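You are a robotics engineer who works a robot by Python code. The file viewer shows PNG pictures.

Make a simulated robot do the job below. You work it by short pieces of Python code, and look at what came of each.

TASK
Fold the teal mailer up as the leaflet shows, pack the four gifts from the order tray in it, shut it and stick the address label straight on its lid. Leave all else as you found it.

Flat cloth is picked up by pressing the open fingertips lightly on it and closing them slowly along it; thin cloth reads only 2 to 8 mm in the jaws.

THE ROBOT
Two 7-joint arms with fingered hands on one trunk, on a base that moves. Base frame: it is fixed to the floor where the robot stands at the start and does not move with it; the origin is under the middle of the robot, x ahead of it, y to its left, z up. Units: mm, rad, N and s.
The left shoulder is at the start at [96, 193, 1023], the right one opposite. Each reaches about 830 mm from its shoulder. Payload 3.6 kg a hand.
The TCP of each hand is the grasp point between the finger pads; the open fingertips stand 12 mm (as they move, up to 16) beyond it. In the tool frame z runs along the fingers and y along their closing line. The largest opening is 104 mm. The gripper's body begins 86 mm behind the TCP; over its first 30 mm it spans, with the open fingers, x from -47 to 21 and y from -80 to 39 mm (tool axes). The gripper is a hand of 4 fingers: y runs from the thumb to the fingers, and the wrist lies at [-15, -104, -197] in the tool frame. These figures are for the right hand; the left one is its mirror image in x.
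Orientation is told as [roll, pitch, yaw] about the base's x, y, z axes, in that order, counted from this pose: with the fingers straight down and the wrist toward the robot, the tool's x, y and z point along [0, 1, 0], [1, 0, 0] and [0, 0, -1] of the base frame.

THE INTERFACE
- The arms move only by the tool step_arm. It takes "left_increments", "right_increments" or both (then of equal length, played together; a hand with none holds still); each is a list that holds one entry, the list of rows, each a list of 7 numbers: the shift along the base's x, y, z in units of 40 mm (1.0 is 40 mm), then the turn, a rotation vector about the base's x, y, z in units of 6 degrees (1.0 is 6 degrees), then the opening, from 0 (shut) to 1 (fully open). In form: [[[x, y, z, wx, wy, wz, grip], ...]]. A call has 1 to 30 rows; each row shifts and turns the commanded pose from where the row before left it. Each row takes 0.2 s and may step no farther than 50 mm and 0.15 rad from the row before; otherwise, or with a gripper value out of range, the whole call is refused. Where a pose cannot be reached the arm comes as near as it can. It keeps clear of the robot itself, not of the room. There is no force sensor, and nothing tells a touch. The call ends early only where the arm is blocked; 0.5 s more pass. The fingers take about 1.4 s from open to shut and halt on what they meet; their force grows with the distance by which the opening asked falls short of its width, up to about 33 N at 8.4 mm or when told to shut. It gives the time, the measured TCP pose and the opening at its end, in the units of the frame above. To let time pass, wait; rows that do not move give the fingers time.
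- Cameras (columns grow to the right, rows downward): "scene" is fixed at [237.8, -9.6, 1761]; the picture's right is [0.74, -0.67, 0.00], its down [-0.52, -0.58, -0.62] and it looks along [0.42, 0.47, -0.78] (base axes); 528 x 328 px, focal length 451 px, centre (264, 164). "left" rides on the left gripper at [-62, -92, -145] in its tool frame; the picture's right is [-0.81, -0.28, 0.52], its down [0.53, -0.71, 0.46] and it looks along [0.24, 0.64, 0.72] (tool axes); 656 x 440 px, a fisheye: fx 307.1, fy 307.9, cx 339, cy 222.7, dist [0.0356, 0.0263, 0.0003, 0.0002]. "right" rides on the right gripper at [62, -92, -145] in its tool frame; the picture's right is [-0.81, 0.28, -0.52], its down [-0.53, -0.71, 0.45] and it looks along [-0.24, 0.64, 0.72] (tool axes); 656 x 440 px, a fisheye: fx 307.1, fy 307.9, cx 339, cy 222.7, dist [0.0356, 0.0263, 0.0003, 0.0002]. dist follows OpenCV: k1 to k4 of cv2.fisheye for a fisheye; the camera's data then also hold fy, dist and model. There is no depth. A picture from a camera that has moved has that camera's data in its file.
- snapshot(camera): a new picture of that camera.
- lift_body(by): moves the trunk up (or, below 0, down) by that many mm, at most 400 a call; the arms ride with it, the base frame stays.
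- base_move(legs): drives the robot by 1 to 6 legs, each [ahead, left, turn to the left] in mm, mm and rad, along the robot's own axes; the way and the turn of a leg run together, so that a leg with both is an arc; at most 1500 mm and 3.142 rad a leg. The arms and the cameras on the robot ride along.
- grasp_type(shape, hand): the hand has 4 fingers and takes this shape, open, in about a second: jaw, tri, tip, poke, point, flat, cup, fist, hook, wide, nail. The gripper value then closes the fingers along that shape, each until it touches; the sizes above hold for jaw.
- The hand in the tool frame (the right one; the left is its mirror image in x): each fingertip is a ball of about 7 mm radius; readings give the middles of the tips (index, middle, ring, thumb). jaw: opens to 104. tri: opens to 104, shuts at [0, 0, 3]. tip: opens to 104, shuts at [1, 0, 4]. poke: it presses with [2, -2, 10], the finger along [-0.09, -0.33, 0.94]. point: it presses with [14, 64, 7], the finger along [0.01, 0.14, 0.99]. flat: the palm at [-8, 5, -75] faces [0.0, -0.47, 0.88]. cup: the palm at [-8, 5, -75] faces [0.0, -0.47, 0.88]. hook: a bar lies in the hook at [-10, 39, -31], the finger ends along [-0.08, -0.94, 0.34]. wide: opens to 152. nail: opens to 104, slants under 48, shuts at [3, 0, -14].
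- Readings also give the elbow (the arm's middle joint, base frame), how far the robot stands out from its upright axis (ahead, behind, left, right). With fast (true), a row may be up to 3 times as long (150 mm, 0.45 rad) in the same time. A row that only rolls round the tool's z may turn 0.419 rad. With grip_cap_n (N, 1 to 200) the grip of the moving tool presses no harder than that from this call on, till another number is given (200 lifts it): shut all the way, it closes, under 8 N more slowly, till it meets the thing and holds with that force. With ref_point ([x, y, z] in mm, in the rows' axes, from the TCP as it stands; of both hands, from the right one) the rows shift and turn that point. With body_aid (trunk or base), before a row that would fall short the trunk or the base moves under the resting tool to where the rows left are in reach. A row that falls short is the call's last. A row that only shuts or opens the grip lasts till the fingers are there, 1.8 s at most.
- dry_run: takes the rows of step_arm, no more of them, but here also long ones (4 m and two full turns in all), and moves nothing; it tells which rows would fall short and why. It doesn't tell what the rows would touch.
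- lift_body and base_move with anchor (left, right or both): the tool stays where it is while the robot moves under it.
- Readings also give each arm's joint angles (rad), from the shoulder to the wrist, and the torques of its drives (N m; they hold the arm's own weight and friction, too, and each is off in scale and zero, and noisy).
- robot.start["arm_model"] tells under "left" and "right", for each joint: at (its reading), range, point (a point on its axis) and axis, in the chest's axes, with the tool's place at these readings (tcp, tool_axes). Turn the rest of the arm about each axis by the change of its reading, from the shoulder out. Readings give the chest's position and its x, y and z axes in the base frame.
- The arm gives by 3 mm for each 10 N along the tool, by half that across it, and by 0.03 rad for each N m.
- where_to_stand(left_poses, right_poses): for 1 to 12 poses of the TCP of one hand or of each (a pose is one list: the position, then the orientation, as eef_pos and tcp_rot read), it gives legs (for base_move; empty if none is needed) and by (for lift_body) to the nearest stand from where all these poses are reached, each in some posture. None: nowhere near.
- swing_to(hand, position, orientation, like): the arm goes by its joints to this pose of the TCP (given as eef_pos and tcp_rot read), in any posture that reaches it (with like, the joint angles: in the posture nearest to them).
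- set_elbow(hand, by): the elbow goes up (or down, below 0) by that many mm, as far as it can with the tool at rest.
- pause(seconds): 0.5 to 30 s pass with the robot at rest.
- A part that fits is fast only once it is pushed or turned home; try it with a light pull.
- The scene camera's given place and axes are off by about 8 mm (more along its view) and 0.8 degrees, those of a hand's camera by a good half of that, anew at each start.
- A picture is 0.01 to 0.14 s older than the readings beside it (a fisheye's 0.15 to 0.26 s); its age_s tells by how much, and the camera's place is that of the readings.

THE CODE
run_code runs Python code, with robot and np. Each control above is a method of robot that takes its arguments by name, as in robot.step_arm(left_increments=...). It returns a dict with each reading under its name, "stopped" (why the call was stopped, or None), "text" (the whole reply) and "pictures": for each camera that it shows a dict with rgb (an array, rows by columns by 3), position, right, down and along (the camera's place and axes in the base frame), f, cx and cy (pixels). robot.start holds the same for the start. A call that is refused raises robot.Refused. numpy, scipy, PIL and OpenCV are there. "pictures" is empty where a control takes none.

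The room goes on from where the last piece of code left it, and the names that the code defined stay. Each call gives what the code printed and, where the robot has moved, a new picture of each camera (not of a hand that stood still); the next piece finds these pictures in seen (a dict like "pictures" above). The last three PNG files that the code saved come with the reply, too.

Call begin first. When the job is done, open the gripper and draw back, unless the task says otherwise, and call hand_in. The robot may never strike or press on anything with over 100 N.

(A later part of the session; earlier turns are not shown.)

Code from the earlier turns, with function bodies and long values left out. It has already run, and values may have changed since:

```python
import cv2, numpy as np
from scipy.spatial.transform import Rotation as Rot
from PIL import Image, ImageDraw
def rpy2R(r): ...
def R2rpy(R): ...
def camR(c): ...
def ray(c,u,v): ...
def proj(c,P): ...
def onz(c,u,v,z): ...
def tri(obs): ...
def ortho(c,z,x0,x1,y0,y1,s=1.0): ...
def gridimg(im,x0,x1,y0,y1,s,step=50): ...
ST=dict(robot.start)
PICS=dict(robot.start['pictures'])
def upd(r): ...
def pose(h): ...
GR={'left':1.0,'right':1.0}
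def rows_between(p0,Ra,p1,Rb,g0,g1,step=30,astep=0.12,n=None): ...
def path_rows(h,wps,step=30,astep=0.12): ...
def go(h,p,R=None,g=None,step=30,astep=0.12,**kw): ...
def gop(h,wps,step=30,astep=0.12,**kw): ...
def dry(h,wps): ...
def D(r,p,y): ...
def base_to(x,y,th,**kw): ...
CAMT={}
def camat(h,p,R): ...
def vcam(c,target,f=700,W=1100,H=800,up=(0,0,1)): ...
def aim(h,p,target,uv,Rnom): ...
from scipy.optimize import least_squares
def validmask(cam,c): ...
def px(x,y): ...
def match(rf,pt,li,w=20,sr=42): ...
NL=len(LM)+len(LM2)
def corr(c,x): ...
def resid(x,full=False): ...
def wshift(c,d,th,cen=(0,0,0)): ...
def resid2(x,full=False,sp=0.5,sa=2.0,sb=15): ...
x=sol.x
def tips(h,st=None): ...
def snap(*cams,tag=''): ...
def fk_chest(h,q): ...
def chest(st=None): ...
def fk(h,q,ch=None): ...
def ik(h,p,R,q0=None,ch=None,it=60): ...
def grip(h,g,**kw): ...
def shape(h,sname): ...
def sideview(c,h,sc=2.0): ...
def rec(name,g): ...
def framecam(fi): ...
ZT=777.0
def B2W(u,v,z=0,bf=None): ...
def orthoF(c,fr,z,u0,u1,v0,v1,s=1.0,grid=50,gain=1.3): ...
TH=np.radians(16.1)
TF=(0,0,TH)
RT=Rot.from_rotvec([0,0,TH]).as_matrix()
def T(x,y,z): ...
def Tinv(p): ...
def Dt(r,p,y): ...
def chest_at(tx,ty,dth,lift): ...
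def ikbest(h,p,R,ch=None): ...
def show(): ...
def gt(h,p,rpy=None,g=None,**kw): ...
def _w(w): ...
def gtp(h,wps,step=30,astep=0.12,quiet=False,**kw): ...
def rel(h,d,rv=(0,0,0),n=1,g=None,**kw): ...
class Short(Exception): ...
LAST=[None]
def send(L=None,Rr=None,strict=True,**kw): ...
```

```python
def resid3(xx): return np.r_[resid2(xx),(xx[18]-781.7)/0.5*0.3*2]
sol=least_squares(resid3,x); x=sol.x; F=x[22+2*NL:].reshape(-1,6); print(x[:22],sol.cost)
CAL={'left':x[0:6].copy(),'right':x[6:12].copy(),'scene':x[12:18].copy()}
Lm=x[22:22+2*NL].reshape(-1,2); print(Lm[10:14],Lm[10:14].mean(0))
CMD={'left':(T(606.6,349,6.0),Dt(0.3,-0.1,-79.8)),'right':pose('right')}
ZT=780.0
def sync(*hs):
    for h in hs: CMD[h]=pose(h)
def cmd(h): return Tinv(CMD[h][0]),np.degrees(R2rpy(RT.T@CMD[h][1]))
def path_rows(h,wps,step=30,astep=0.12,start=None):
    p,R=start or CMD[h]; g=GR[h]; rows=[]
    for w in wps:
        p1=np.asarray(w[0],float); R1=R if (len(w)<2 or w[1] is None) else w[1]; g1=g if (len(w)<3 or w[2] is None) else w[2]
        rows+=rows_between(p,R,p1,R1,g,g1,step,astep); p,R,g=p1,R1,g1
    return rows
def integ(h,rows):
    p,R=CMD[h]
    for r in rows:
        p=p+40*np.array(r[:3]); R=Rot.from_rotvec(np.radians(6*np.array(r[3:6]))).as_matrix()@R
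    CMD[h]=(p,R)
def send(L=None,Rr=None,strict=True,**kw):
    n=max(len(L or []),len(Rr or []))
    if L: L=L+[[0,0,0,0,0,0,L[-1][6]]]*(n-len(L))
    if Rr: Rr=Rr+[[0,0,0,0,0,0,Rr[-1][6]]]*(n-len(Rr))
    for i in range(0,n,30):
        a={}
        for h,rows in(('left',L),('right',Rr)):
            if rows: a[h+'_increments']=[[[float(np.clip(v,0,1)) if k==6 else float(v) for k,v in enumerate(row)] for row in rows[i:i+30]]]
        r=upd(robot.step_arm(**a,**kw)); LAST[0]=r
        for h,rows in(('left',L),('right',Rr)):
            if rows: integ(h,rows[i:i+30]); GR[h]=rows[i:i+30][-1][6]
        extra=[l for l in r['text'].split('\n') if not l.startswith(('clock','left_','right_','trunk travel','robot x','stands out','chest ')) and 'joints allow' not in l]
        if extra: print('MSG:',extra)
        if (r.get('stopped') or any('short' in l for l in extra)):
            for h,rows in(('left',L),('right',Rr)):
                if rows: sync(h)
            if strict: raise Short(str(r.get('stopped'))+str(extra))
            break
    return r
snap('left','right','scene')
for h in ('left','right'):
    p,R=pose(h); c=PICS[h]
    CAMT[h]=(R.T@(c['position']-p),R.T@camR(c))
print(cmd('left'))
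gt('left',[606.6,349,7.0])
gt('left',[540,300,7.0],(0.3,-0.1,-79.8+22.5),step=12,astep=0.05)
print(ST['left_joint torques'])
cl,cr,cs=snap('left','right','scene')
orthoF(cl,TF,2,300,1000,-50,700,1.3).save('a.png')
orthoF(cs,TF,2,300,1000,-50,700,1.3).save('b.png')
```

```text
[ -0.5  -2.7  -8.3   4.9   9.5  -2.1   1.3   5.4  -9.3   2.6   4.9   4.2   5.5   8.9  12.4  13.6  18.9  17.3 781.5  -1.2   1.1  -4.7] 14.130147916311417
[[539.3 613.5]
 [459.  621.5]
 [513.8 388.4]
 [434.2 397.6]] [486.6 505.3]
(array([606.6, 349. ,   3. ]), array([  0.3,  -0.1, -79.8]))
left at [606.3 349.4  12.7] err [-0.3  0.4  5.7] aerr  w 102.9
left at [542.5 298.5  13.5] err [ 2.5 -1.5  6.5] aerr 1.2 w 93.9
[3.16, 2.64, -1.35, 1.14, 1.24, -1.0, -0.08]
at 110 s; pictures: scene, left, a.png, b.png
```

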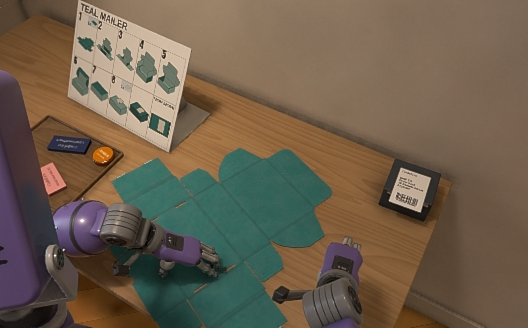

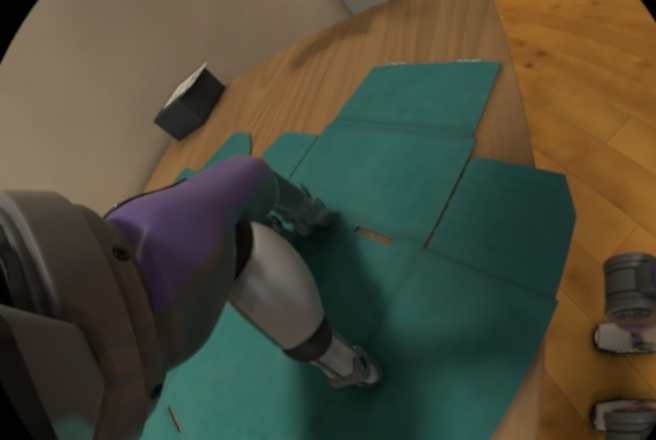

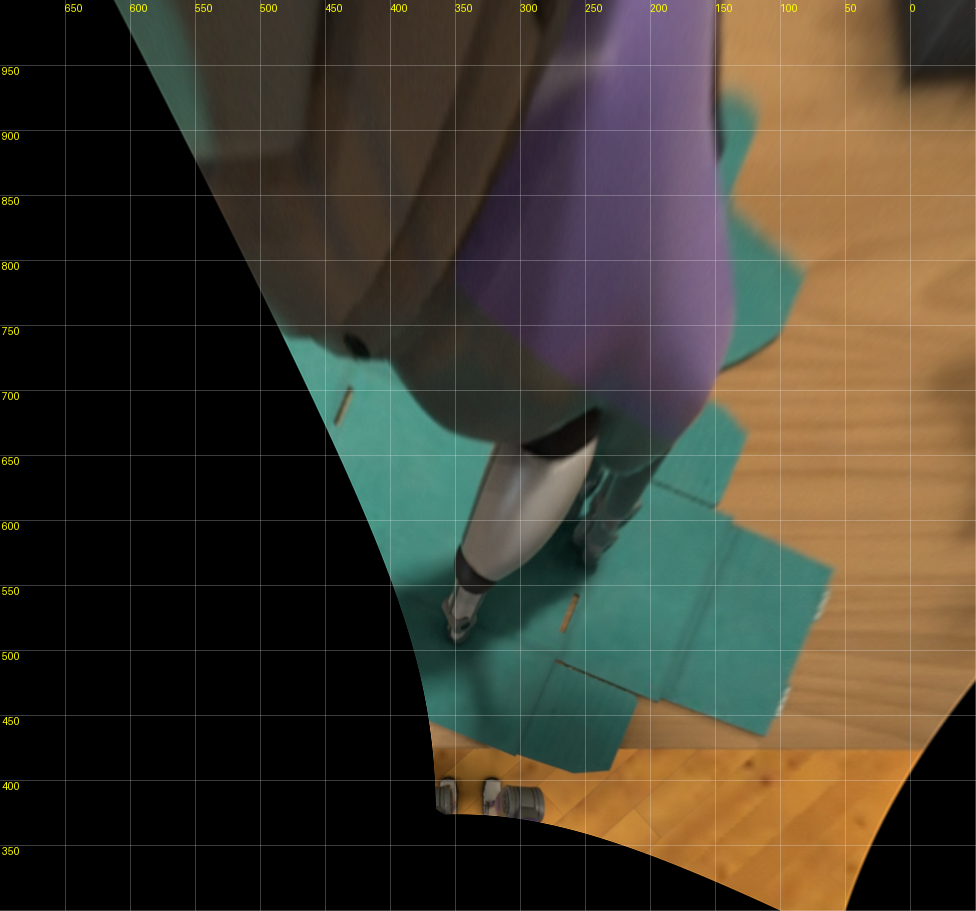

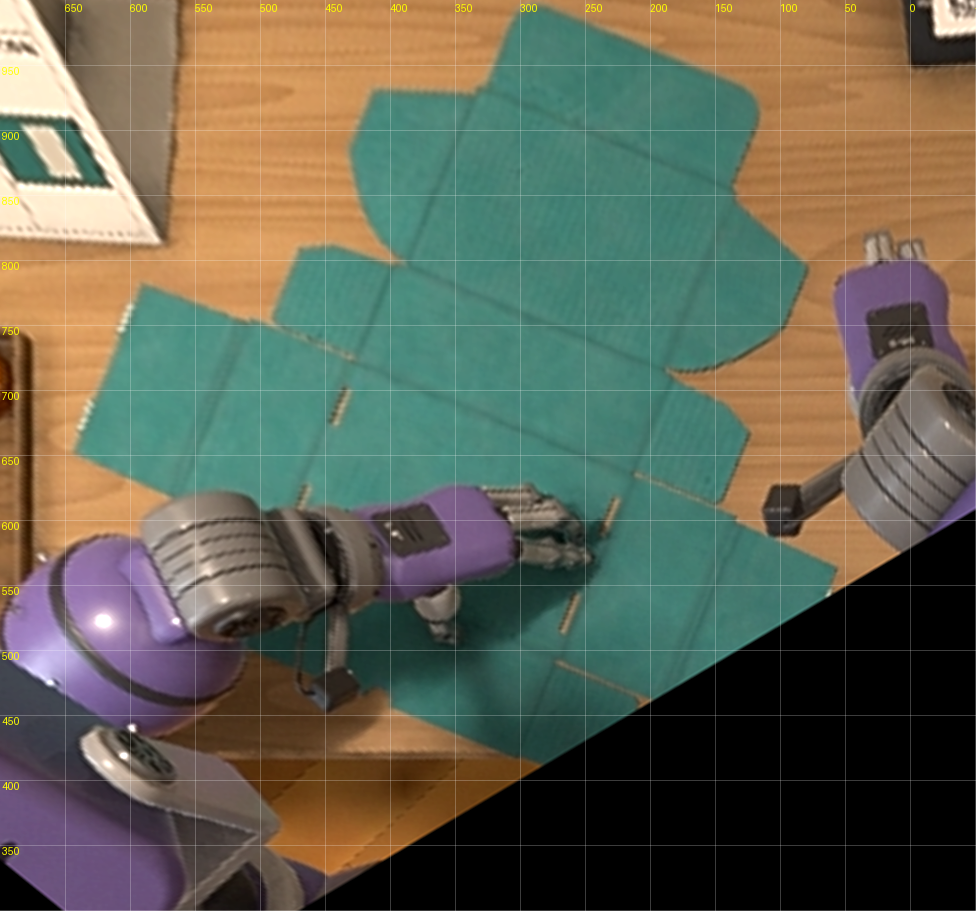

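```python
def tq(h,n=1):
    a=[ST[h+'_joint torques']]
    for i in range(n-1): upd(robot.pause(seconds=0.5)); a.append(ST[h+'_joint torques'])
    return np.mean(a,0)
def wrench(h,dt,pt=None,full=False):
    p,R,pts,axs=fk(h,ST[h+'_joint angles']); pt=p if pt is None else pt
    Jv=np.cross(axs,pt-pts)/1000; W=1/np.array([0.4,0.4,0.3,0.3,0.1,0.1,0.05])
    A=np.c_[Jv,axs] if full else Jv
    f=np.linalg.lstsq(A*W[:,None],-np.asarray(dt)*W,rcond=None)[0]
    return (f[:3]@RT,f[3:]@RT) if full else f@RT
t1=tq('left',4); print(t1,ST['left_fingertips'])
gt('left',[540,300,25]); t0=tq('left',4); print(t0,ST['left_fingertips'])
print(wrench('left',t1-t0),wrench('left',t1-t0,full=True))
```

```text
[ 2.8  4.  -1.   0.8  1.  -1.3 -0.1] [[-5.5, 57.5, 3.2], [10.7, 58.7, 3.7], [28.0, 60.5, 0.0], [-1.4, -56.7, 0.5]]
left at [538.3 299.5  26. ] err [-1.7 -0.5  1. ] aerr  w 95.4
[ 8.2  1.5  3.6  3.4 -0.2  0.6 -0. ] [[-5.5, 57.5, 3.2], [10.8, 58.4, 4.0], [28.0, 60.5, 0.0], [-0.3, -60.3, 2.1]]
[ 4.9 -1.6 13.3] (array([ 4.6, -2.1, 13.4]), array([ 0.1, -0.1,  0.1]))
at 116 s; pictures: scene, left
```

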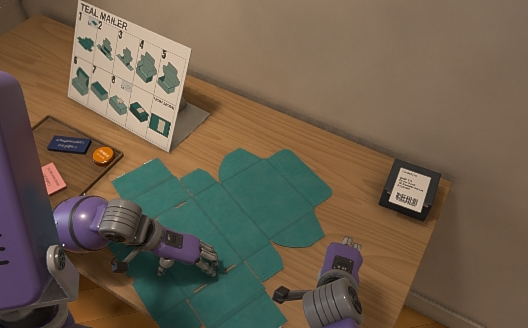

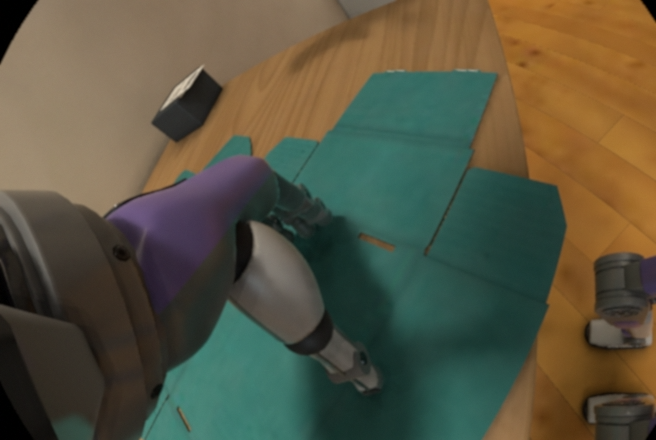

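```python
def shape(h,sname,wait=1.0):
    r=upd(robot.grasp_type(shape=sname,hand=h)); GR[h]=1.0
    if wait: upd(robot.pause(seconds=wait))
    return r
gt('left',[600,420,90],(0,0,-50))
shape('left','flat',0); shape('right','flat',1.5)
for h in('left','right'): print(h,ST[h+'_fingertips'],cmd(h)); 
show()
BT=[607.6,350.5,-22.5]
def Bp(u,v,z=0,b=None):
    b=BT if b is None else b; t=np.radians(b[2])
    return np.array([b[0]+u*np.cos(t)-v*np.sin(t),b[1]+u*np.sin(t)+v*np.cos(t),z])
def BR(r,p,y,b=None):
    b=BT if b is None else b
    return D(r,p,y+b[2])
def tcp_for(pt,R,off): return np.asarray(pt,float)-R@np.asarray(off,float)
def chk(h,p,R):
    q,e,a,mg=ikbest(h,T(*p),RT@R); return f'{h} e{e:.0f} a{a:.0f} mg{mg:.2f} q{np.round(q,1)}'
BT1=[540,300,0]
for b in(BT,BT1):
    for h,v,yw in(('left',95,-35),('right',-95,35)):
        R=BR(0,5,yw,b); off=np.mean(ST[h+'_fingertips'][:3],0); print(chk(h,tcp_for(Bp(40,v,10,b),R,off),R))
```

```text
left at [598.7 419.5  90.6] err [-1.3 -0.5  0.6] aerr 0.3 w 98.5
left [[-11.4, 96.0, -25.3], [10.8, 106.1, -19.6], [33.2, 97.9, -23.4], [-41.6, 55.5, -47.4]] (array([600., 420.,  90.]), array([  0.,   0., -50.]))
right [[11.1, 93.3, -20.6], [-11.7, 106.1, -19.6], [-32.2, 97.6, -23.1], [39.9, 56.7, -47.3]] (array([627.9,   0.1, 158.6]), array([ -0.2, -10. ,  10.7]))
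left [598.6 419.4  90.5] [ -0.1  -0.1 -50.2] w 0.0 flat q [1.17, 0.86, -0.58, 2.28, 1.11, -1.4, 0.14] el [385. 723. 167.]
right [630.  -1. 157.] [ -0.2 -10.   10.7] w 0.0 flat q [1.31, 1.63, -0.76, 2.31, 1.1, -0.85, 0.71] el [ 259. -203.  344.]
base [163.3 300.6] 0.0 chest [225.  303.1 340.1] trunk [-342.0, 194.0] t 122.8
left e0 a0 mg0.52 q[ 1.   0.9 -0.5  2.   1.2 -1.2 -0.4]
right e4 a1 mg0.02 q[ 1.5  0.8 -1.6  2.5  0.4 -1.6  1.5]
left e13 a3 mg0.02 q[ 1.7  1.2 -1.7  2.5  0.6 -1.   0.9]
right e13 a3 mg0.02 q[ 1.6  1.2 -1.6  2.5  0.7 -1.   0.8]
at 123 s; pictures: scene, right, left
```

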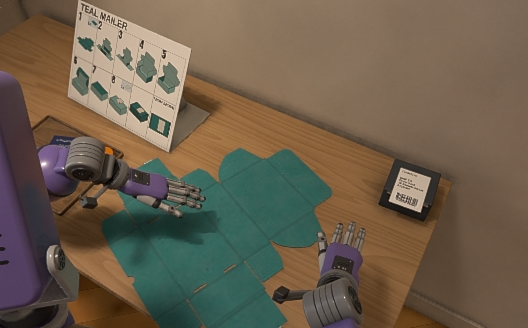

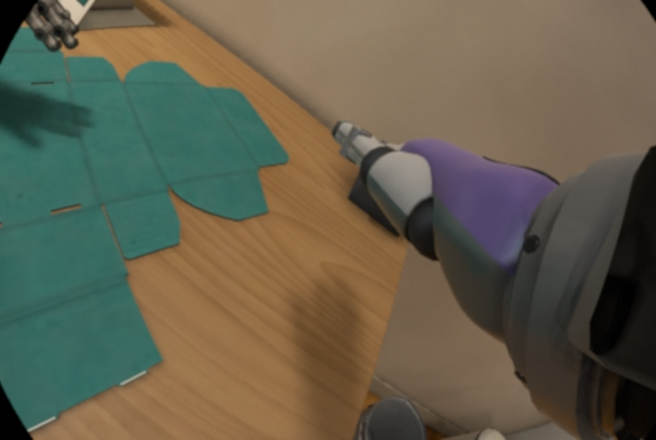

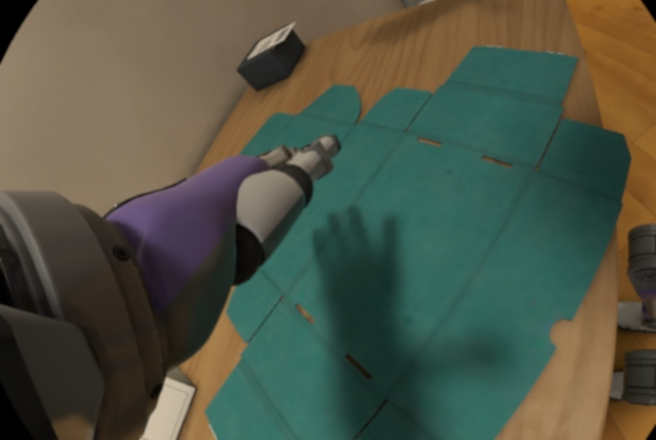

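```python
OFFF={'left':np.array([10.8,106.1,-19.6]),'right':np.array([-11.7,106.1,-19.6])}
def both(wl,wr,n=None,step=25,astep=0.1,**kw):
    # lists of waypoints (table frame), same length; rows kept in step
    st={h:(CMD[h][0],CMD[h][1],GR[h]) for h in('left','right')}; rows={'left':[],'right':[]}
    for a,b in zip(wl,wr):
        tg={}
        for h,w in(('left',a),('right',b)):
            p,R,g=st[h]
            if w is None: tg[h]=(p,R,g); continue
            w=_w(w); tg[h]=(w[0],R if w[1] is None else w[1],g if w[2] is None else w[2])
        k=n or max(len(rows_between(st[h][0],st[h][1],tg[h][0],tg[h][1],0,0,step,astep)) for h in tg)
        for h in tg: rows[h]+=rows_between(st[h][0],st[h][1],tg[h][0],tg[h][1],st[h][2],tg[h][2],n=k)
        st=tg
    r=send(rows['left'],rows['right'],**kw)
    for h in('left','right'): print(h,'at',Tinv(pose(h)[0]),'err',Tinv(pose(h)[0])-Tinv(CMD[h][0]),'w',ST[h+'_width'])
    return r
def flatw(h,b,z):
    R=BR(0,-3,-22 if h=='left' else 22,b); return (tcp_for(Bp(135,140 if h=='left' else -140,z,b),R,OFFF[h]),R)
for b in(BT,BT1):
    for h in('left','right'): print(chk(h,*flatw(h,b,10)))
both([flatw('left',BT,70),flatw('left',BT,22)],[flatw('right',BT,70),flatw('right',BT,22)])
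t0={h:tq(h,2) for h in('left','right')}
for z in(14,10,6,2):
    both([flatw('left',BT,z)],[flatw('right',BT,z)])
    for h in t0: print('  ',z,wrench(h,tq(h)-t0[h],tips(h)[1]),Tinv(tips(h))[:,2])
```

```text
left e0 a0 mg0.76 q[ 1.1  0.8 -0.6  1.8  1.1 -1.  -0.3]
right e0 a0 mg0.11 q[ 1.1  0.8 -1.1  2.4  0.2 -1.6  1.3]
left e0 a0 mg0.14 q[ 0.5  0.8 -0.4  2.4  0.5 -1.2  0.4]
right e0 a0 mg0.14 q[ 0.5  0.8 -0.3  2.4  0.5 -1.2  0.4]
MSG: ['right hand out of reach, approached as far as the arm can: row 6 (row 6: joint 4 at its end (1 is at the shoulder); short by 23.0 mm and 0.017 rad)']
Traceback (most recent call last):
  File "code35", line 22, in <module>
    both([flatw('left',BT,70),flatw('left',BT,22)],[flatw('right',BT,70),flatw('right',BT,22)])
    ~~~~^^^^^^^^^^^^^^^^^^^^^^^^^^^^^^^^^^^^^^^^^^^^^^^^^^^^^^^^^^^^^^^^^^^^^^^^^^^^^^^^^^^^^^^
  File "code35", line 15, in both
    r=send(rows['left'],rows['right'],**kw)
  File "code32", line 38, in send
    if strict: raise Short(str(r.get('stopped'))+str(extra))
               ^^^^^^^^^^^^^^^^^^^^^^^^^^^^^^^^^^^^^^^^^^^^^
Short: None['right hand out of reach, approached as far as the arm can: row 6 (row 6: joint 4 at its end (1 is at the shoulder); short by 23.0 mm and 0.017 rad)']
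at 124 s; pictures: scene, right, left
```

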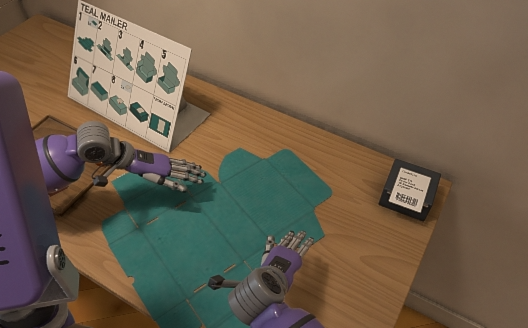

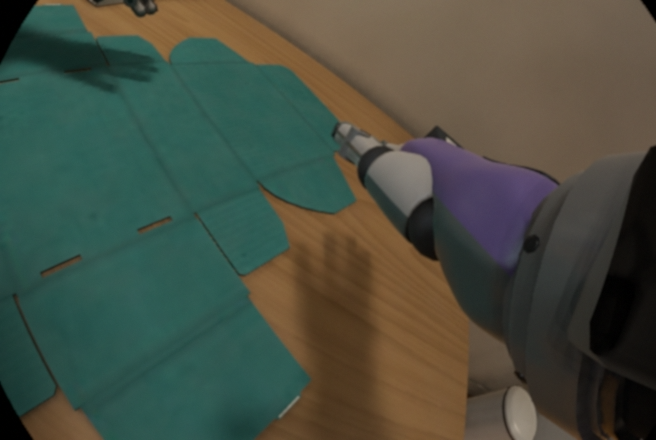

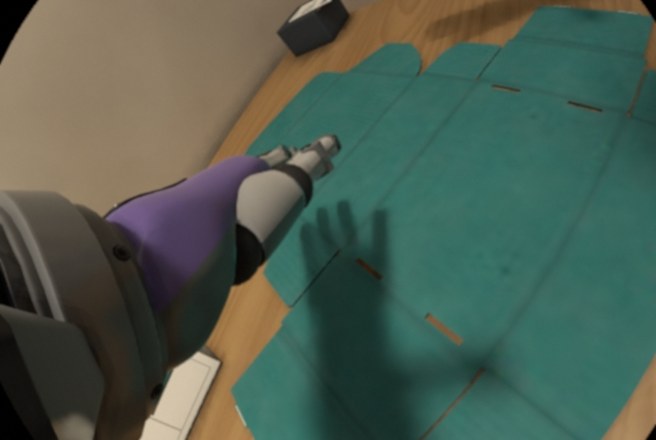

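```python
def stand(tx,ty,dth=0,**kw):
    b=T(tx,ty,0); base_to(b[0],b[1],TH+np.radians(dth),**kw); sync('left','right'); 
stand(80,300); show()
both([flatw('left',BT,70),flatw('left',BT,22)],[flatw('right',BT,70),flatw('right',BT,22)])
t0={h:tq(h,2) for h in('left','right')}
for z in(14,10,6,2):
    both([flatw('left',BT,z)],[flatw('right',BT,z)])
    for h in t0: print('  ',z,wrench(h,tq(h)-t0[h],tips(h)[1]),Tinv(tips(h))[:,2])
```

```text
base [-6.2, 311.8, 0.28] [610.0, 275.0, 500.0, 546.0]
left [587.5 467.1  59.8] [  0.2  -2.1 -46.5] w 0.0 flat q [1.15, 0.87, -0.55, 2.0, 1.14, -1.25, -0.08] el [299. 721. 166.]
right [518.4 100.6  92.2] [ 0.1 -6.   4.4] w 0.0 flat q [1.25, 1.22, -0.84, 2.51, 0.65, -1.36, 1.11] el [ 258. -176.  242.]
base [ 80.5 301.3] -0.1 chest [142.4 301.8 340.8] trunk [-342.0, 194.0] t 126.0
left at [703.1 493.5  -4.3] err [-0.4 -0.6 -1.2] w 0.0
right at [572.5 183.3  -0.7] err [-1.4  1.2  2.4] w 0.0
left at [703.1 494.6 -10.6] err [-0.3  0.6  0.5] w 0.0
right at [572.  182.5  -8.8] err [-2.   0.4  2.3] w 0.0
   14 [-0.6  0.   0.2] [19.7 15.2 17.9 39.6]
   14 [-0.3 -0.   0.4] [16.6 16.2 19.2 41.4]
left at [703.3 494.4 -15.2] err [-0.2  0.3 -0.1] w 0.0
right at [573.7 182.7 -13.1] err [-0.3  0.6  2. ] w 0.0
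   10 [-1.1  0.8  0.7] [15.1 10.6 13.3 35. ]
   10 [-1.  -0.3  0.6] [12.3 11.9 14.9 37.1]
left at [703.6 495.8 -17.5] err [0.1 1.8 1.6] w 0.0
right at [573.1 182.1 -17.7] err [-0.8  0.   1.4] w 0.0
   6 [-1.   1.3  2. ] [13.6 10.2 11.9 33.2]
   6 [0.9 0.2 0.5] [ 8.5  8.1 10.7 32.6]
left at [703.2 495.  -20.9] err [-0.3  1.   2.2] w 0.0
right at [573.  182.2 -20. ] err [-0.9  0.1  3.1] w 0.0
   2 [-0.1  0.6  3.1] [10.4  9.6  8.9 29.7]
   2 [-0.8 -0.   3.1] [ 8.4  7.8  9.5 30.9]
at 132 s; pictures: scene, right, left
```

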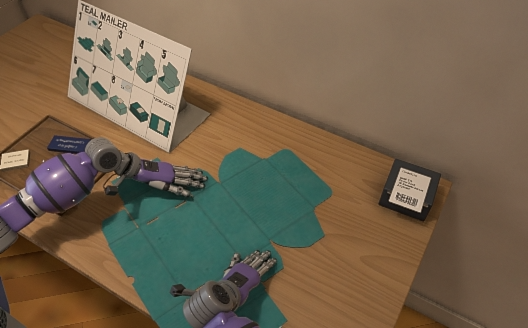

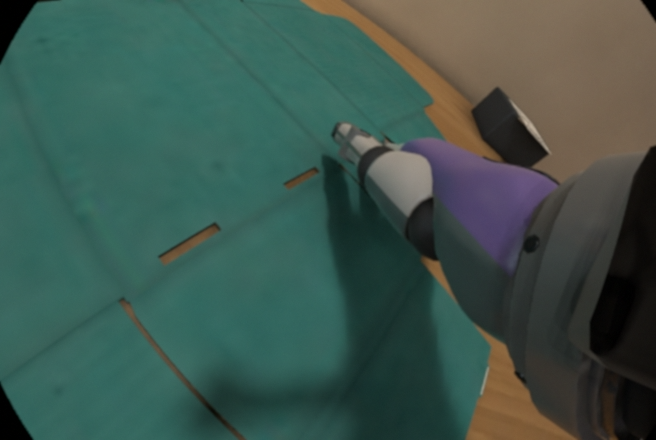

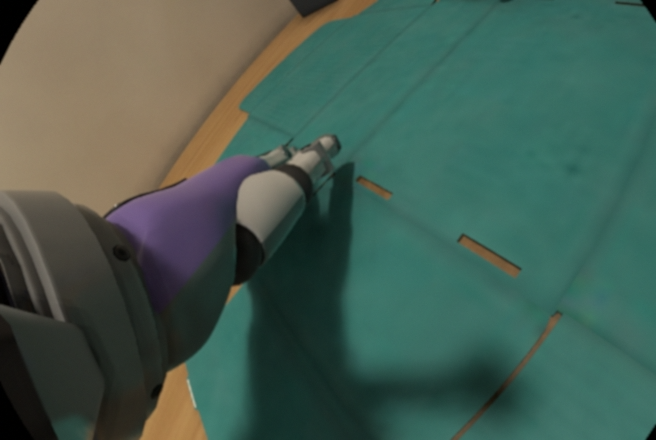

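```python
both([flatw('left',BT,-2)],[flatw('right',BT,-2)])
bs=[np.array(BT)+(np.array(BT1)-BT)*k/9 for k in range(10)]
both([flatw('left',b,-2) for b in bs[1:4]],[flatw('right',b,-2) for b in bs[1:4]],n=2)
for h in t0: print(wrench(h,tq(h)-t0[h],tips(h)[1]),Tinv(tips(h))[:,2])
cl,cr,cs=snap('left','right','scene'); print(bs[3])
orthoF(cs,TF,2,300,1000,-50,700,1.3).save('b.png')
```

```text
left at [703.8 494.4 -22.3] err [0.3 0.4 4.8] w 0.0
right at [573.2 182.7 -22. ] err [-0.8  0.6  5.1] w 96.0
left at [662.4 489.  -22.6] err [1.  0.5 4.5] w 0.0
right at [574.3 163.7 -21.9] err [0.6 1.3 5.2] w 0.0
[0.7 0.1 8.8] [ 9.7  7.3  9.5 29.1]
[0.4 2.  7.4] [ 8.5  8.1  9.6 29.8]
[585.1 333.7 -15. ]
at 135 s; pictures: scene, right, left, b.png
```

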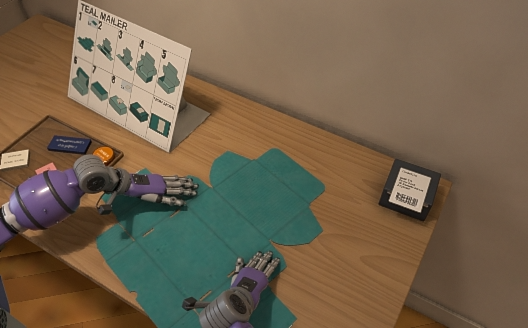

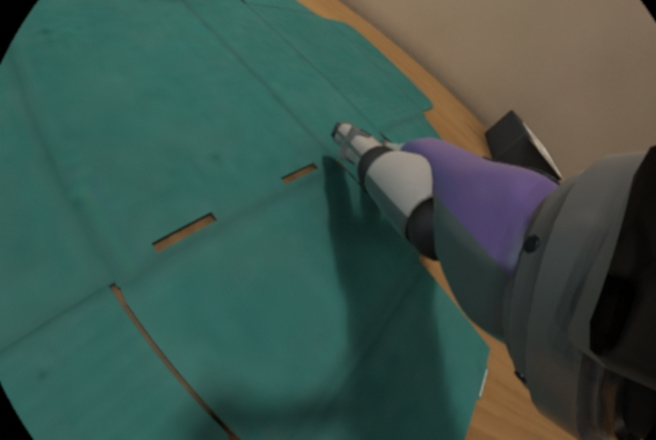

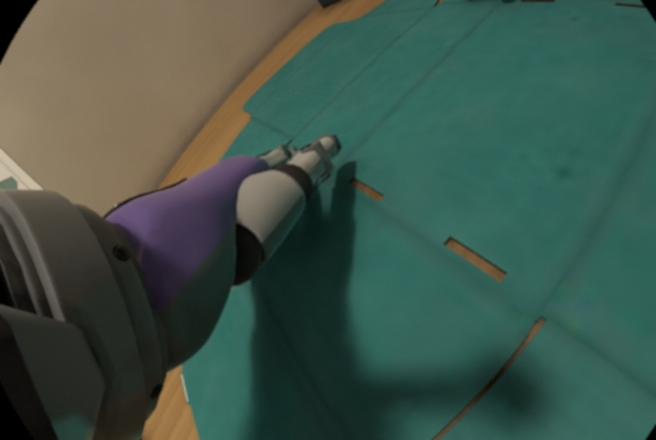

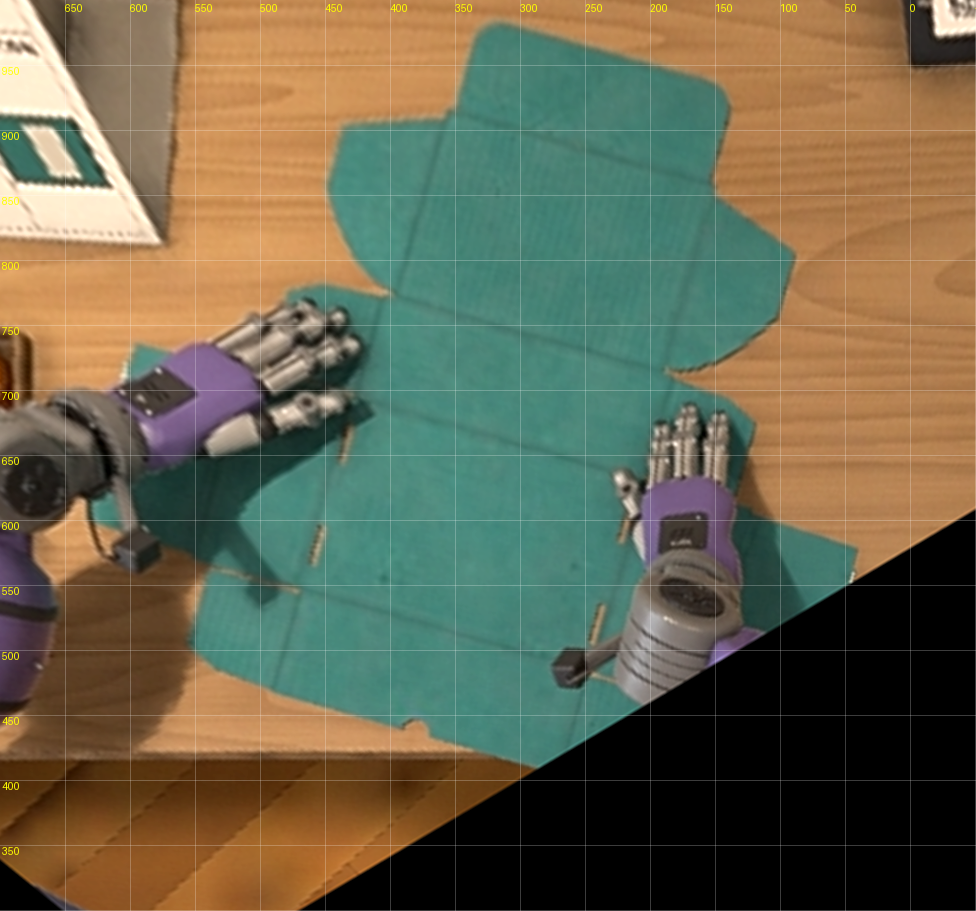

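```python
both([flatw('left',b,-2) for b in bs[4:]],[flatw('right',b,-2) for b in bs[4:]],n=2)
both([flatw('left',BT1,40)],[flatw('right',BT1,40)])
cl,cr,cs=snap('left','right','scene')
orthoF(cs,TF,2,300,1000,-50,700,1.3).save('b.png')
orthoF(cr,TF,2,300,1000,-50,700,1.3).save('a.png')
```

```text
left at [576.7 469.7 -21.7] err [3.  0.4 5.4] w 0.0
right at [573.7 132.9 -20.9] err [0.3 1.4 6.2] w 0.0
left at [572.1 470.5  14.4] err [-1.6  1.2 -0.5] w 0.0
right at [571.7 133.2  17.4] err [-1.7  1.7  2.5] w 0.0
at 138 s; pictures: scene, right, left, b.png, a.png
```

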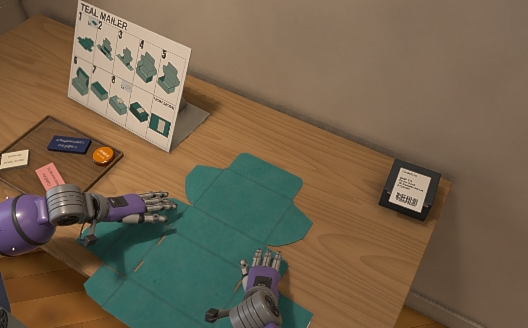

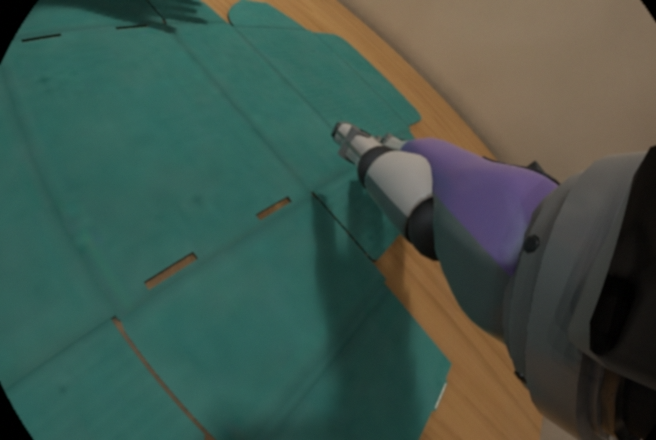

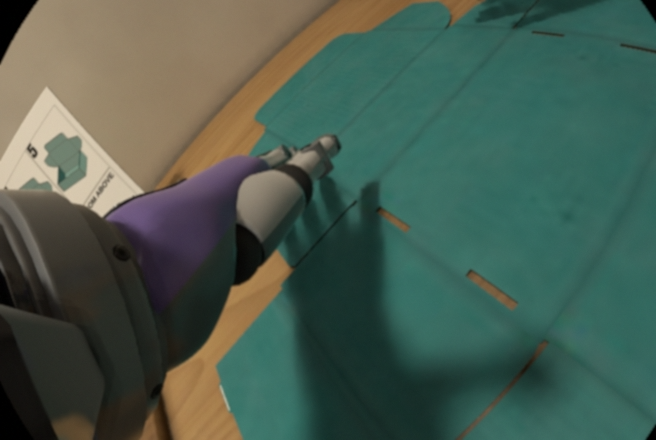

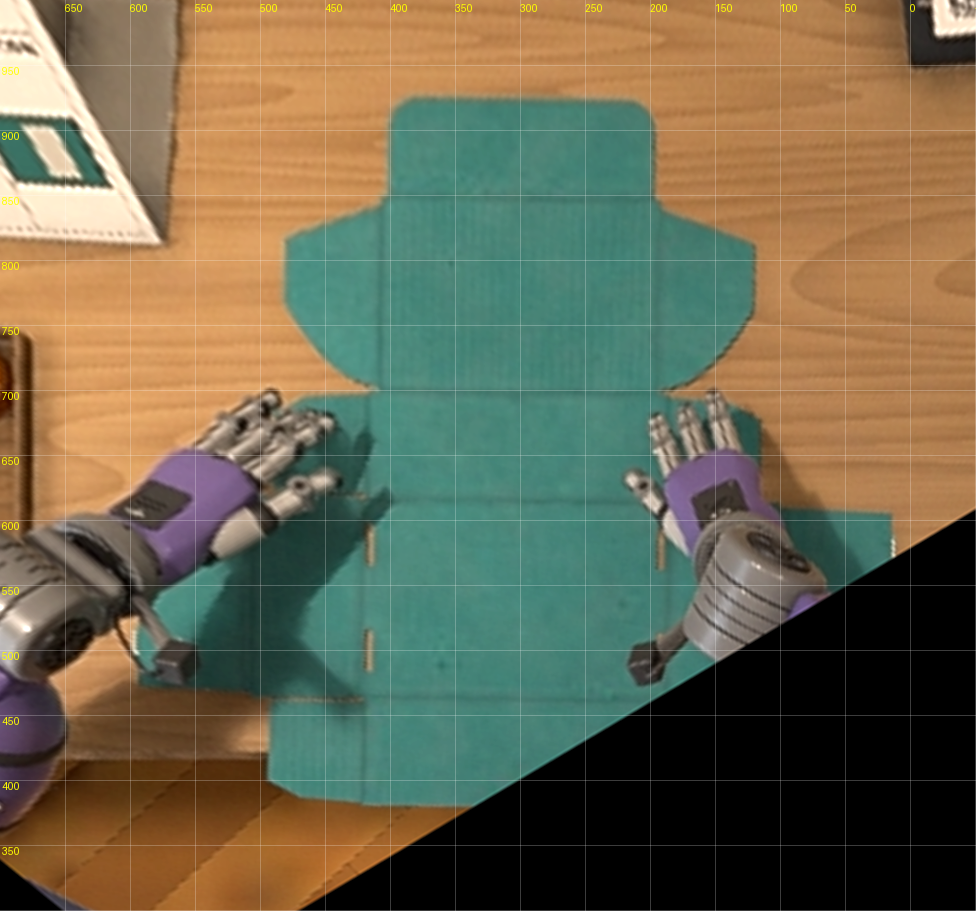

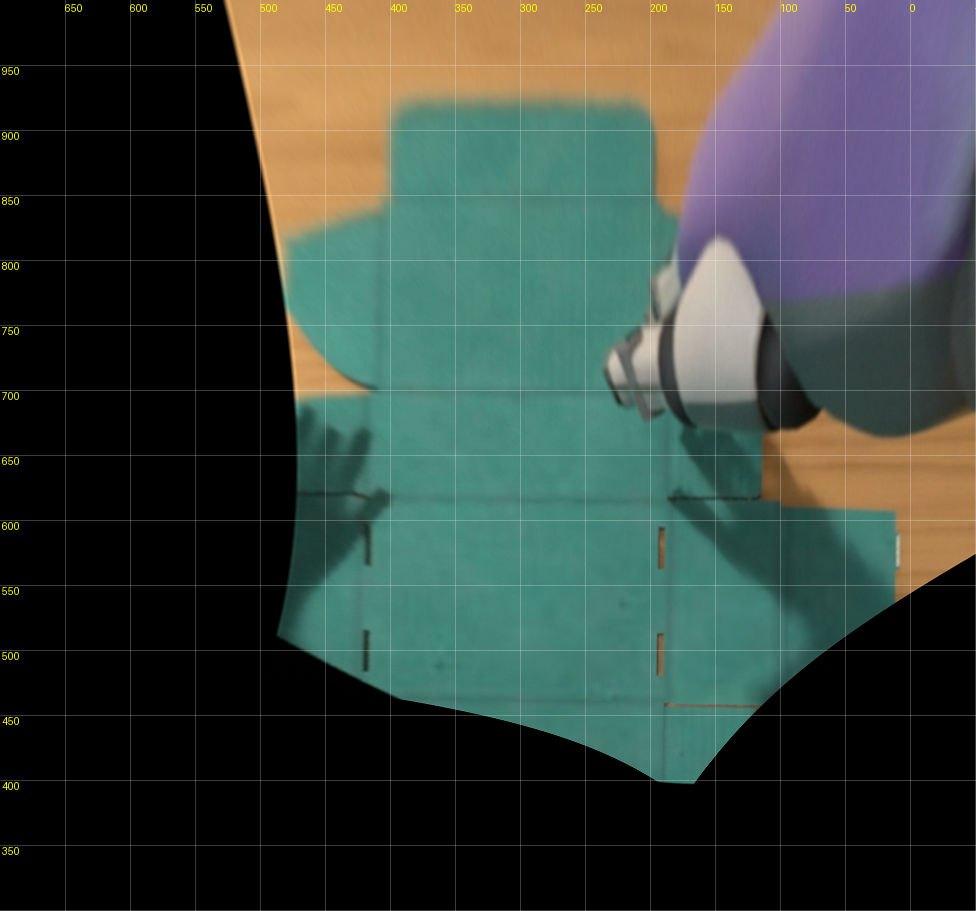

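```python
BT=[539.,305.,-0.8]
def mir(P): return [(u,-v) for u,v in P]
earF=[(-81,115),(-81,185),(-84,188),(-141,188),(-154,165),(-157,115)]
earB=[(81,115),(81,184),(84,187),(141,187),(154,165),(158,115)]
wing=[(162,107),(167,128),(180,148),(200,165),(224,180),(277,180),(302,107)]
so=[(-78,118),(-78,202),(78,202),(78,118)]; sp=[(-73.5,202),(-73.5,208),(73.5,208),(73.5,202)]
si=[(-73.5,208),(-70.5,290),(-53,290),(-53,293),(-28,293),(-28,290),(28,290),(28,293),(53,293),(53,290),(70.5,290),(73.5,208)]
# name: parent, hinge point, outward dir, polygon
PAN={'base':(None,None,None,[(-75.5,-118),(-75.5,118),(75.5,118),(75.5,-118)]),
 'front':('base',(-75.5,0),(-1,0),[(-75.5,-115),(-159,-115),(-159,-11),(-151,-7),(-149,0),(-151,7),(-159,11),(-159,115),(-75.5,115)]),
 'back':('base',(75.5,0),(1,0),[(75.5,-115),(161,-115),(161,115),(75.5,115)]),
 'eFL':('front',(0,115),(0,1),earF),'eFR':('front',(0,-115),(0,-1),mir(earF)),
 'eBL':('back',(0,115),(0,1),earB),'eBR':('back',(0,-115),(0,-1),mir(earB)),
 'lid':('back',(161,0),(1,0),[(161,-107),(310,-107),(310,107),(161,107)]),
 'wL':('lid',(0,107),(0,1),wing),'wR':('lid',(0,-107),(0,-1),mir(wing)),
 'tuck':('lid',(310,0),(1,0),[(310,-102),(368,-102),(381,-96),(387,-83),(387,83),(381,96),(368,102),(310,102)]),
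 'sL':('base',(0,118),(0,1),so),'sR':('base',(0,-118),(0,-1),mir(so)),
 'pL':('sL',(0,202),(0,1),sp),'pR':('sR',(0,-202),(0,-1),mir(sp)),
 'iL':('pL',(0,208),(0,1),si),'iR':('pR',(0,-208),(0,-1),mir(si))}
ANG={k:0. for k in PAN}
def panT(name,A=None,b=None):
    A=ANG if A is None else A; b=BT if b is None else b
    par,hp,d,_=PAN[name]
    if par is None:
        return Rot.from_euler('z',b[2],degrees=True).as_matrix(),np.array([b[0],b[1],1.0])
    Rp,tp=panT(par,A,b); ax=np.cross([d[0],d[1],0],[0,0,1.]); Rl=Rot.from_rotvec(ax*np.radians(A.get(name,0))).as_matrix(); h=np.array([hp[0],hp[1],0.])
    return Rp@Rl,tp+Rp@(h-Rl@h)
def PP(name,u,v,w=0,b=None,**a):
    A=dict(ANG); A.update(a); R,t=panT(name,A,b); return R@np.array([u,v,w],float)+t
def poly(name,A=None,b=None):
    R,t=panT(name,A,b); P=np.array(PAN[name][3],float); return np.c_[P,np.zeros(len(P))]@R.T+t
def TW(P): return np.asarray(P,float)@RT.T+[0,0,ZT]
def overlay(c,A=None,b=None,names=None,sc=2,gain=1.4,crop=None,pts=None):
    im=np.clip(c['rgb']*gain,0,255).astype(np.uint8)
    I=Image.fromarray(im).resize((im.shape[1]*sc,im.shape[0]*sc),Image.BICUBIC); d=ImageDraw.Draw(I,'RGBA')
    for n in (PAN if names is None else names):
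        P=poly(n,A,b); P=np.vstack([P,P[:1]]); Q=np.vstack([np.linspace(P[i],P[i+1],8) for i in range(len(P)-1)])
        uv=(proj(c,TW(Q))+0.5)*sc; d.line([tuple(a) for a in uv],fill=(255,255,0,170),width=1)
    for q in (pts if pts is not None else []):
        u,v=(proj(c,TW(q))+0.5)*sc; d.ellipse([u-3,v-3,u+3,v+3],outline=(255,0,0,255))
    return I.crop([a*sc for a in crop]) if crop else I
both([([590,470,90],(0,0,-40))],[([560,100,90],(0,-10,25))])
stand(-10,300)
shape('left','jaw',0.5)
gtp('left',[(Bp(25,10,80),BR(0,0,-90)),(Bp(25,10,22),)])
t0['left']=tq('left',2)
gt('left',Bp(25,10,8)); print(wrench('left',tq('left')-t0['left']))
show()
cl,cr,cs=snap('left','right','scene'); overlay(cl).save('a.png')
def frontw(phi,r=62,off=9,v=-30,pitch=-25,yaw=25):
    R=BR(0,pitch,yaw); return (tcp_for(PP('front',-75.5-r,v,-off,front=phi),R,OFFF['right']),R)
for phi in(0,45,90,130): print(chk('right',*frontw(phi)))
```

```text
left at [588.2 470.7  90.2] err [-1.8  0.7  0.2] w 0.0
right at [558.7  99.7  89.9] err [-1.3 -0.3 -0.1] w 0.0
base [-96.9, 283.3, 0.281] [616.0, 276.0, 490.0, 558.0]
left at [565.4 312.9  22.4] err [ 1.3 -1.8  0.4] aerr 0.2 w 102.0
left at [566.2 313.3  13. ] err [ 2.  -1.4  5. ] aerr  w 103.1
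[-0.1  0.8 10.3]
left [566.2 313.3  13. ] [  0.4  -0.9 -90.7] w 103.1 jaw q [1.51, 0.27, -0.78, 1.17, 1.33, -1.42, -1.0] el [330. 552. 169.]
right [467.5  98.6  90.7] [ -0.1 -10.4  25.1] w 0.0 flat q [1.34, 1.3, -0.94, 2.29, 0.87, -0.88, 0.65] el [ 156. -188.  268.]
base [-14.9 299.1] 0.0 chest [ 51.1 300.6 339.7] trunk [-342.0, 194.0] t 146.2
right e0 a0 mg0.16 q[ 0.   0.5 -0.5  2.3 -0.4 -0.6  0.5]
right e0 a0 mg0.02 q[ 0.1  0.5 -0.6  2.5 -0.3 -0.8  0.5]
right e0 a0 mg0.03 q[ 0.8  0.9 -1.2  2.5 -0.4 -1.1  1.1]
right e0 a0 mg0.15 q[ 0.9  0.8 -1.1  2.4 -0.3 -1.   1.1]
at 146 s; pictures: scene, right, left, a.png
```

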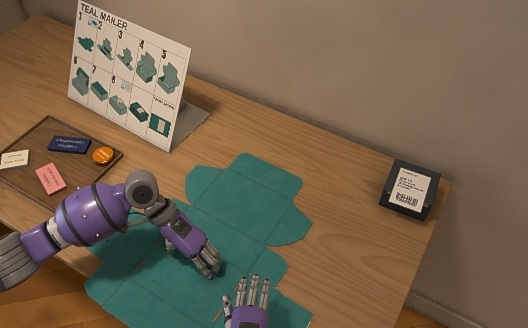

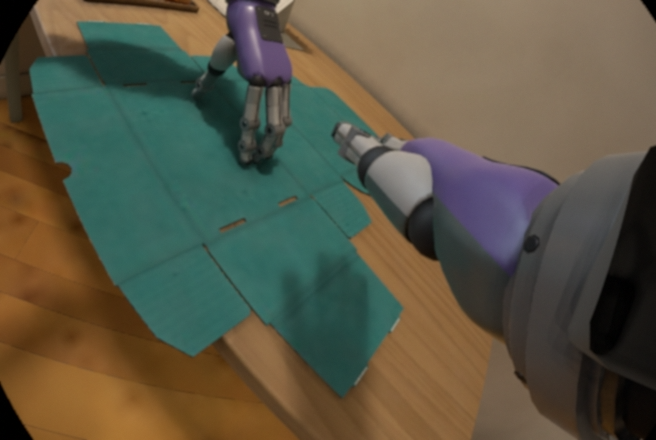

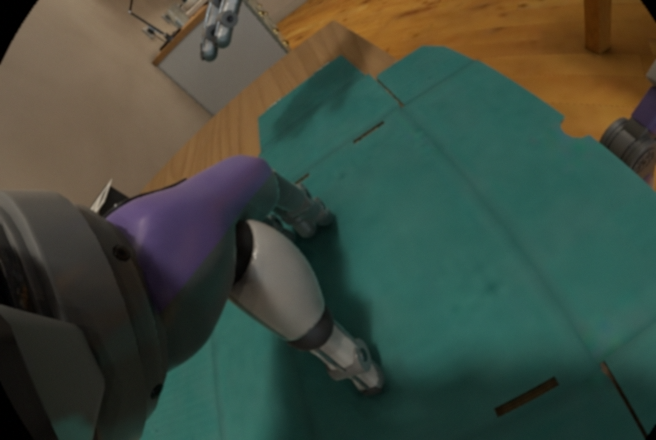

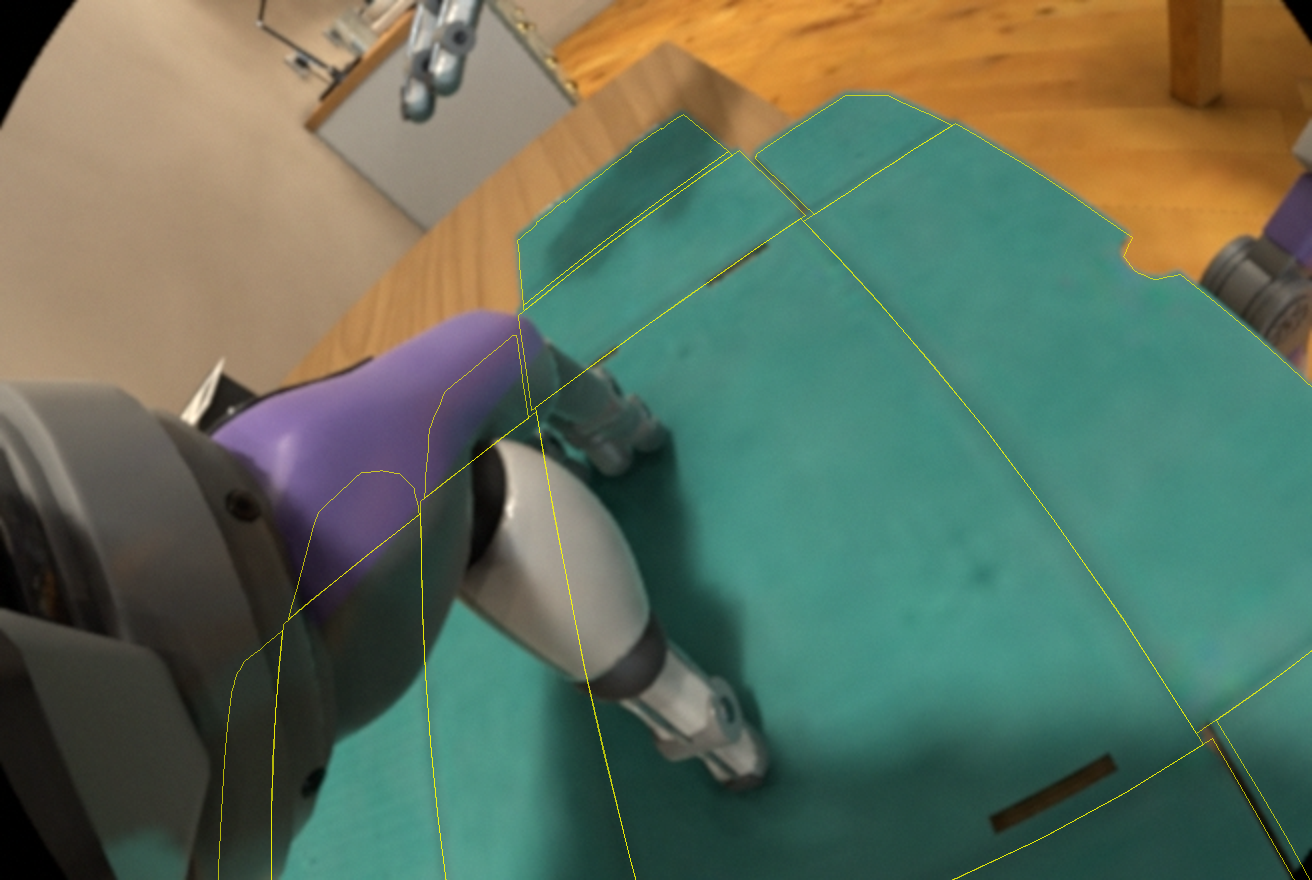

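```python
def fw(phi,**k): return frontw(phi,pitch=float(np.interp(phi,[0,60,130],[-38,-38,-22])),v=-20,**k)
p0,R0_=fw(0)
W=[(p0+[-45,-40,60],R0_),(p0+[-45,-10,-18],R0_),(p0+[0,0,-18],R0_),(p0,R0_)]+[fw(a) for a in(15,30,45)]
print(dry('right',[_w(w) for w in W+[fw(a) for a in(70,90,110,130)]]))
```

```text
right hand would fall short: row 1, 2 (row 1: joint 4 at its end (1 is at the shoulder); short by 171.0 mm and 0.332 rad; another posture of the arm reaches the last pose; with body_aid the robot looks for a place from which the rows are in reach)
right fingertips at the last pose, as now bent (base frame): [[374.0, 423.0, 834.0], [397.0, 412.0, 833.0], [404.0, 389.0, 834.0], [321.0, 414.0, 840.0]]
at 146 s; pictures: scene
```

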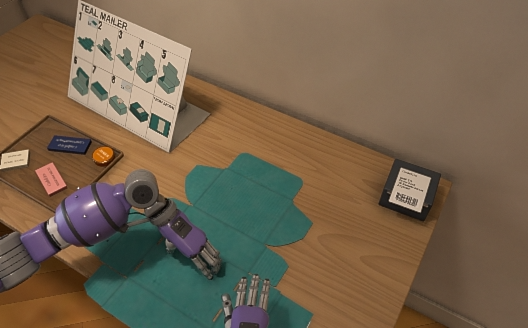

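```python
for q4 in(2.5,2.3,0.3,0.6):
    _,_,pts,_=fk('right',[0.5,0.5,-0.5,q4,0,0,0]); print(q4,np.linalg.norm(pts[5]-pts[1]))
print(Tinv(fk('right',ST['right_joint angles'])[2][1]))
def trial(ch,reqs):
    out=[]
    for h,w in reqs:
        w=_w(w); q,e,a,mg=ikbest(h,w[0],w[1],ch); out.append(f'{e:.0f}/{a:.0f}/{mg:.2f}')
    return out
W=[(p0+[-35,-20,50],R0_),(p0+[-35,0,-18],R0_),(p0+[0,0,-18],R0_),(p0,R0_)]+[fw(a) for a in(15,30,45)]
reqs=[('left',(Bp(25,10,8),BR(0,0,-90)))]+[('right',w) for w in (W[0],W[1],W[-1],fw(90))]
for sx,sy,lift in[(-15,300,92),(-70,330,92),(-90,340,92),(-50,340,160),(-60,380,92)]:
    print(sx,sy,lift,trial(chest_at(sx,sy,0,lift),reqs))
```

```text
2.5 245.61201472765939
2.3 299.1470942660391
0.3 602.0360062995071
0.6 590.5223000741013
[ 67.7 108.  329.2]
-15 300 92 ['0/0/0.81', '0/0/0.17', '0/0/0.45', '0/0/0.24', '0/0/0.12']
-70 330 92 ['0/0/0.50', '0/0/0.22', '0/0/0.48', '0/0/0.31', '0/0/0.22']
-90 340 92 ['10/1/0.24', '0/0/0.25', '0/0/0.50', '0/0/0.35', '0/0/0.27']
-50 340 160 ['2/0/0.16', '0/0/0.47', '0/0/0.76', '0/0/0.55', '0/0/0.42']
-60 380 92 ['0/0/0.34', '0/0/0.21', '0/0/0.46', '0/0/0.29', '0/0/0.19']
at 146 s; pictures: none, as the robot has not moved
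```

```python
b=T(-55,320,0); base_to(b[0],b[1],TH,anchor='left'); sync('right'); show()
print(wrench('left',tq('left')-t0['left']))
W=[(p0+[90,-120,70],R0_),(p0+[-35,-20,45],R0_),(p0+[-35,0,-18],R0_),(p0+[0,0,-18],R0_),(p0,R0_)]+[fw(a) for a in(15,30,45)]
print(dry('right',[_w(w) for w in W+[fw(a) for a in(70,90,110,130)]]))
```

```text
base [-138.2, 294.8, 0.278] [680.0, 276.0, 286.0, 558.0]
left [566.3 313.4  13.3] [  0.5  -1.2 -90.9] w 98.0 jaw q [1.64, 0.12, -0.78, 0.81, 1.33, -1.39, -1.17] el [316. 528. 201.]
right [428.2 121.1  91.8] [ -0.1 -10.4  25.1] w 0.0 flat q [1.34, 1.3, -0.94, 2.29, 0.87, -0.88, 0.65] el [ 115. -168.  269.]
base [-51.  321.6] -0.2 chest [ 11.1 322.4 340.9] trunk [-342.0, 194.0] t 148.0
[-0.8  1.1 10.4]
every row is in reach
right fingertips at the last pose, as now bent (base frame): [[374.0, 422.0, 832.0], [397.0, 412.0, 831.0], [404.0, 389.0, 832.0], [321.0, 414.0, 839.0]]
at 148 s; pictures: scene, right, left
```

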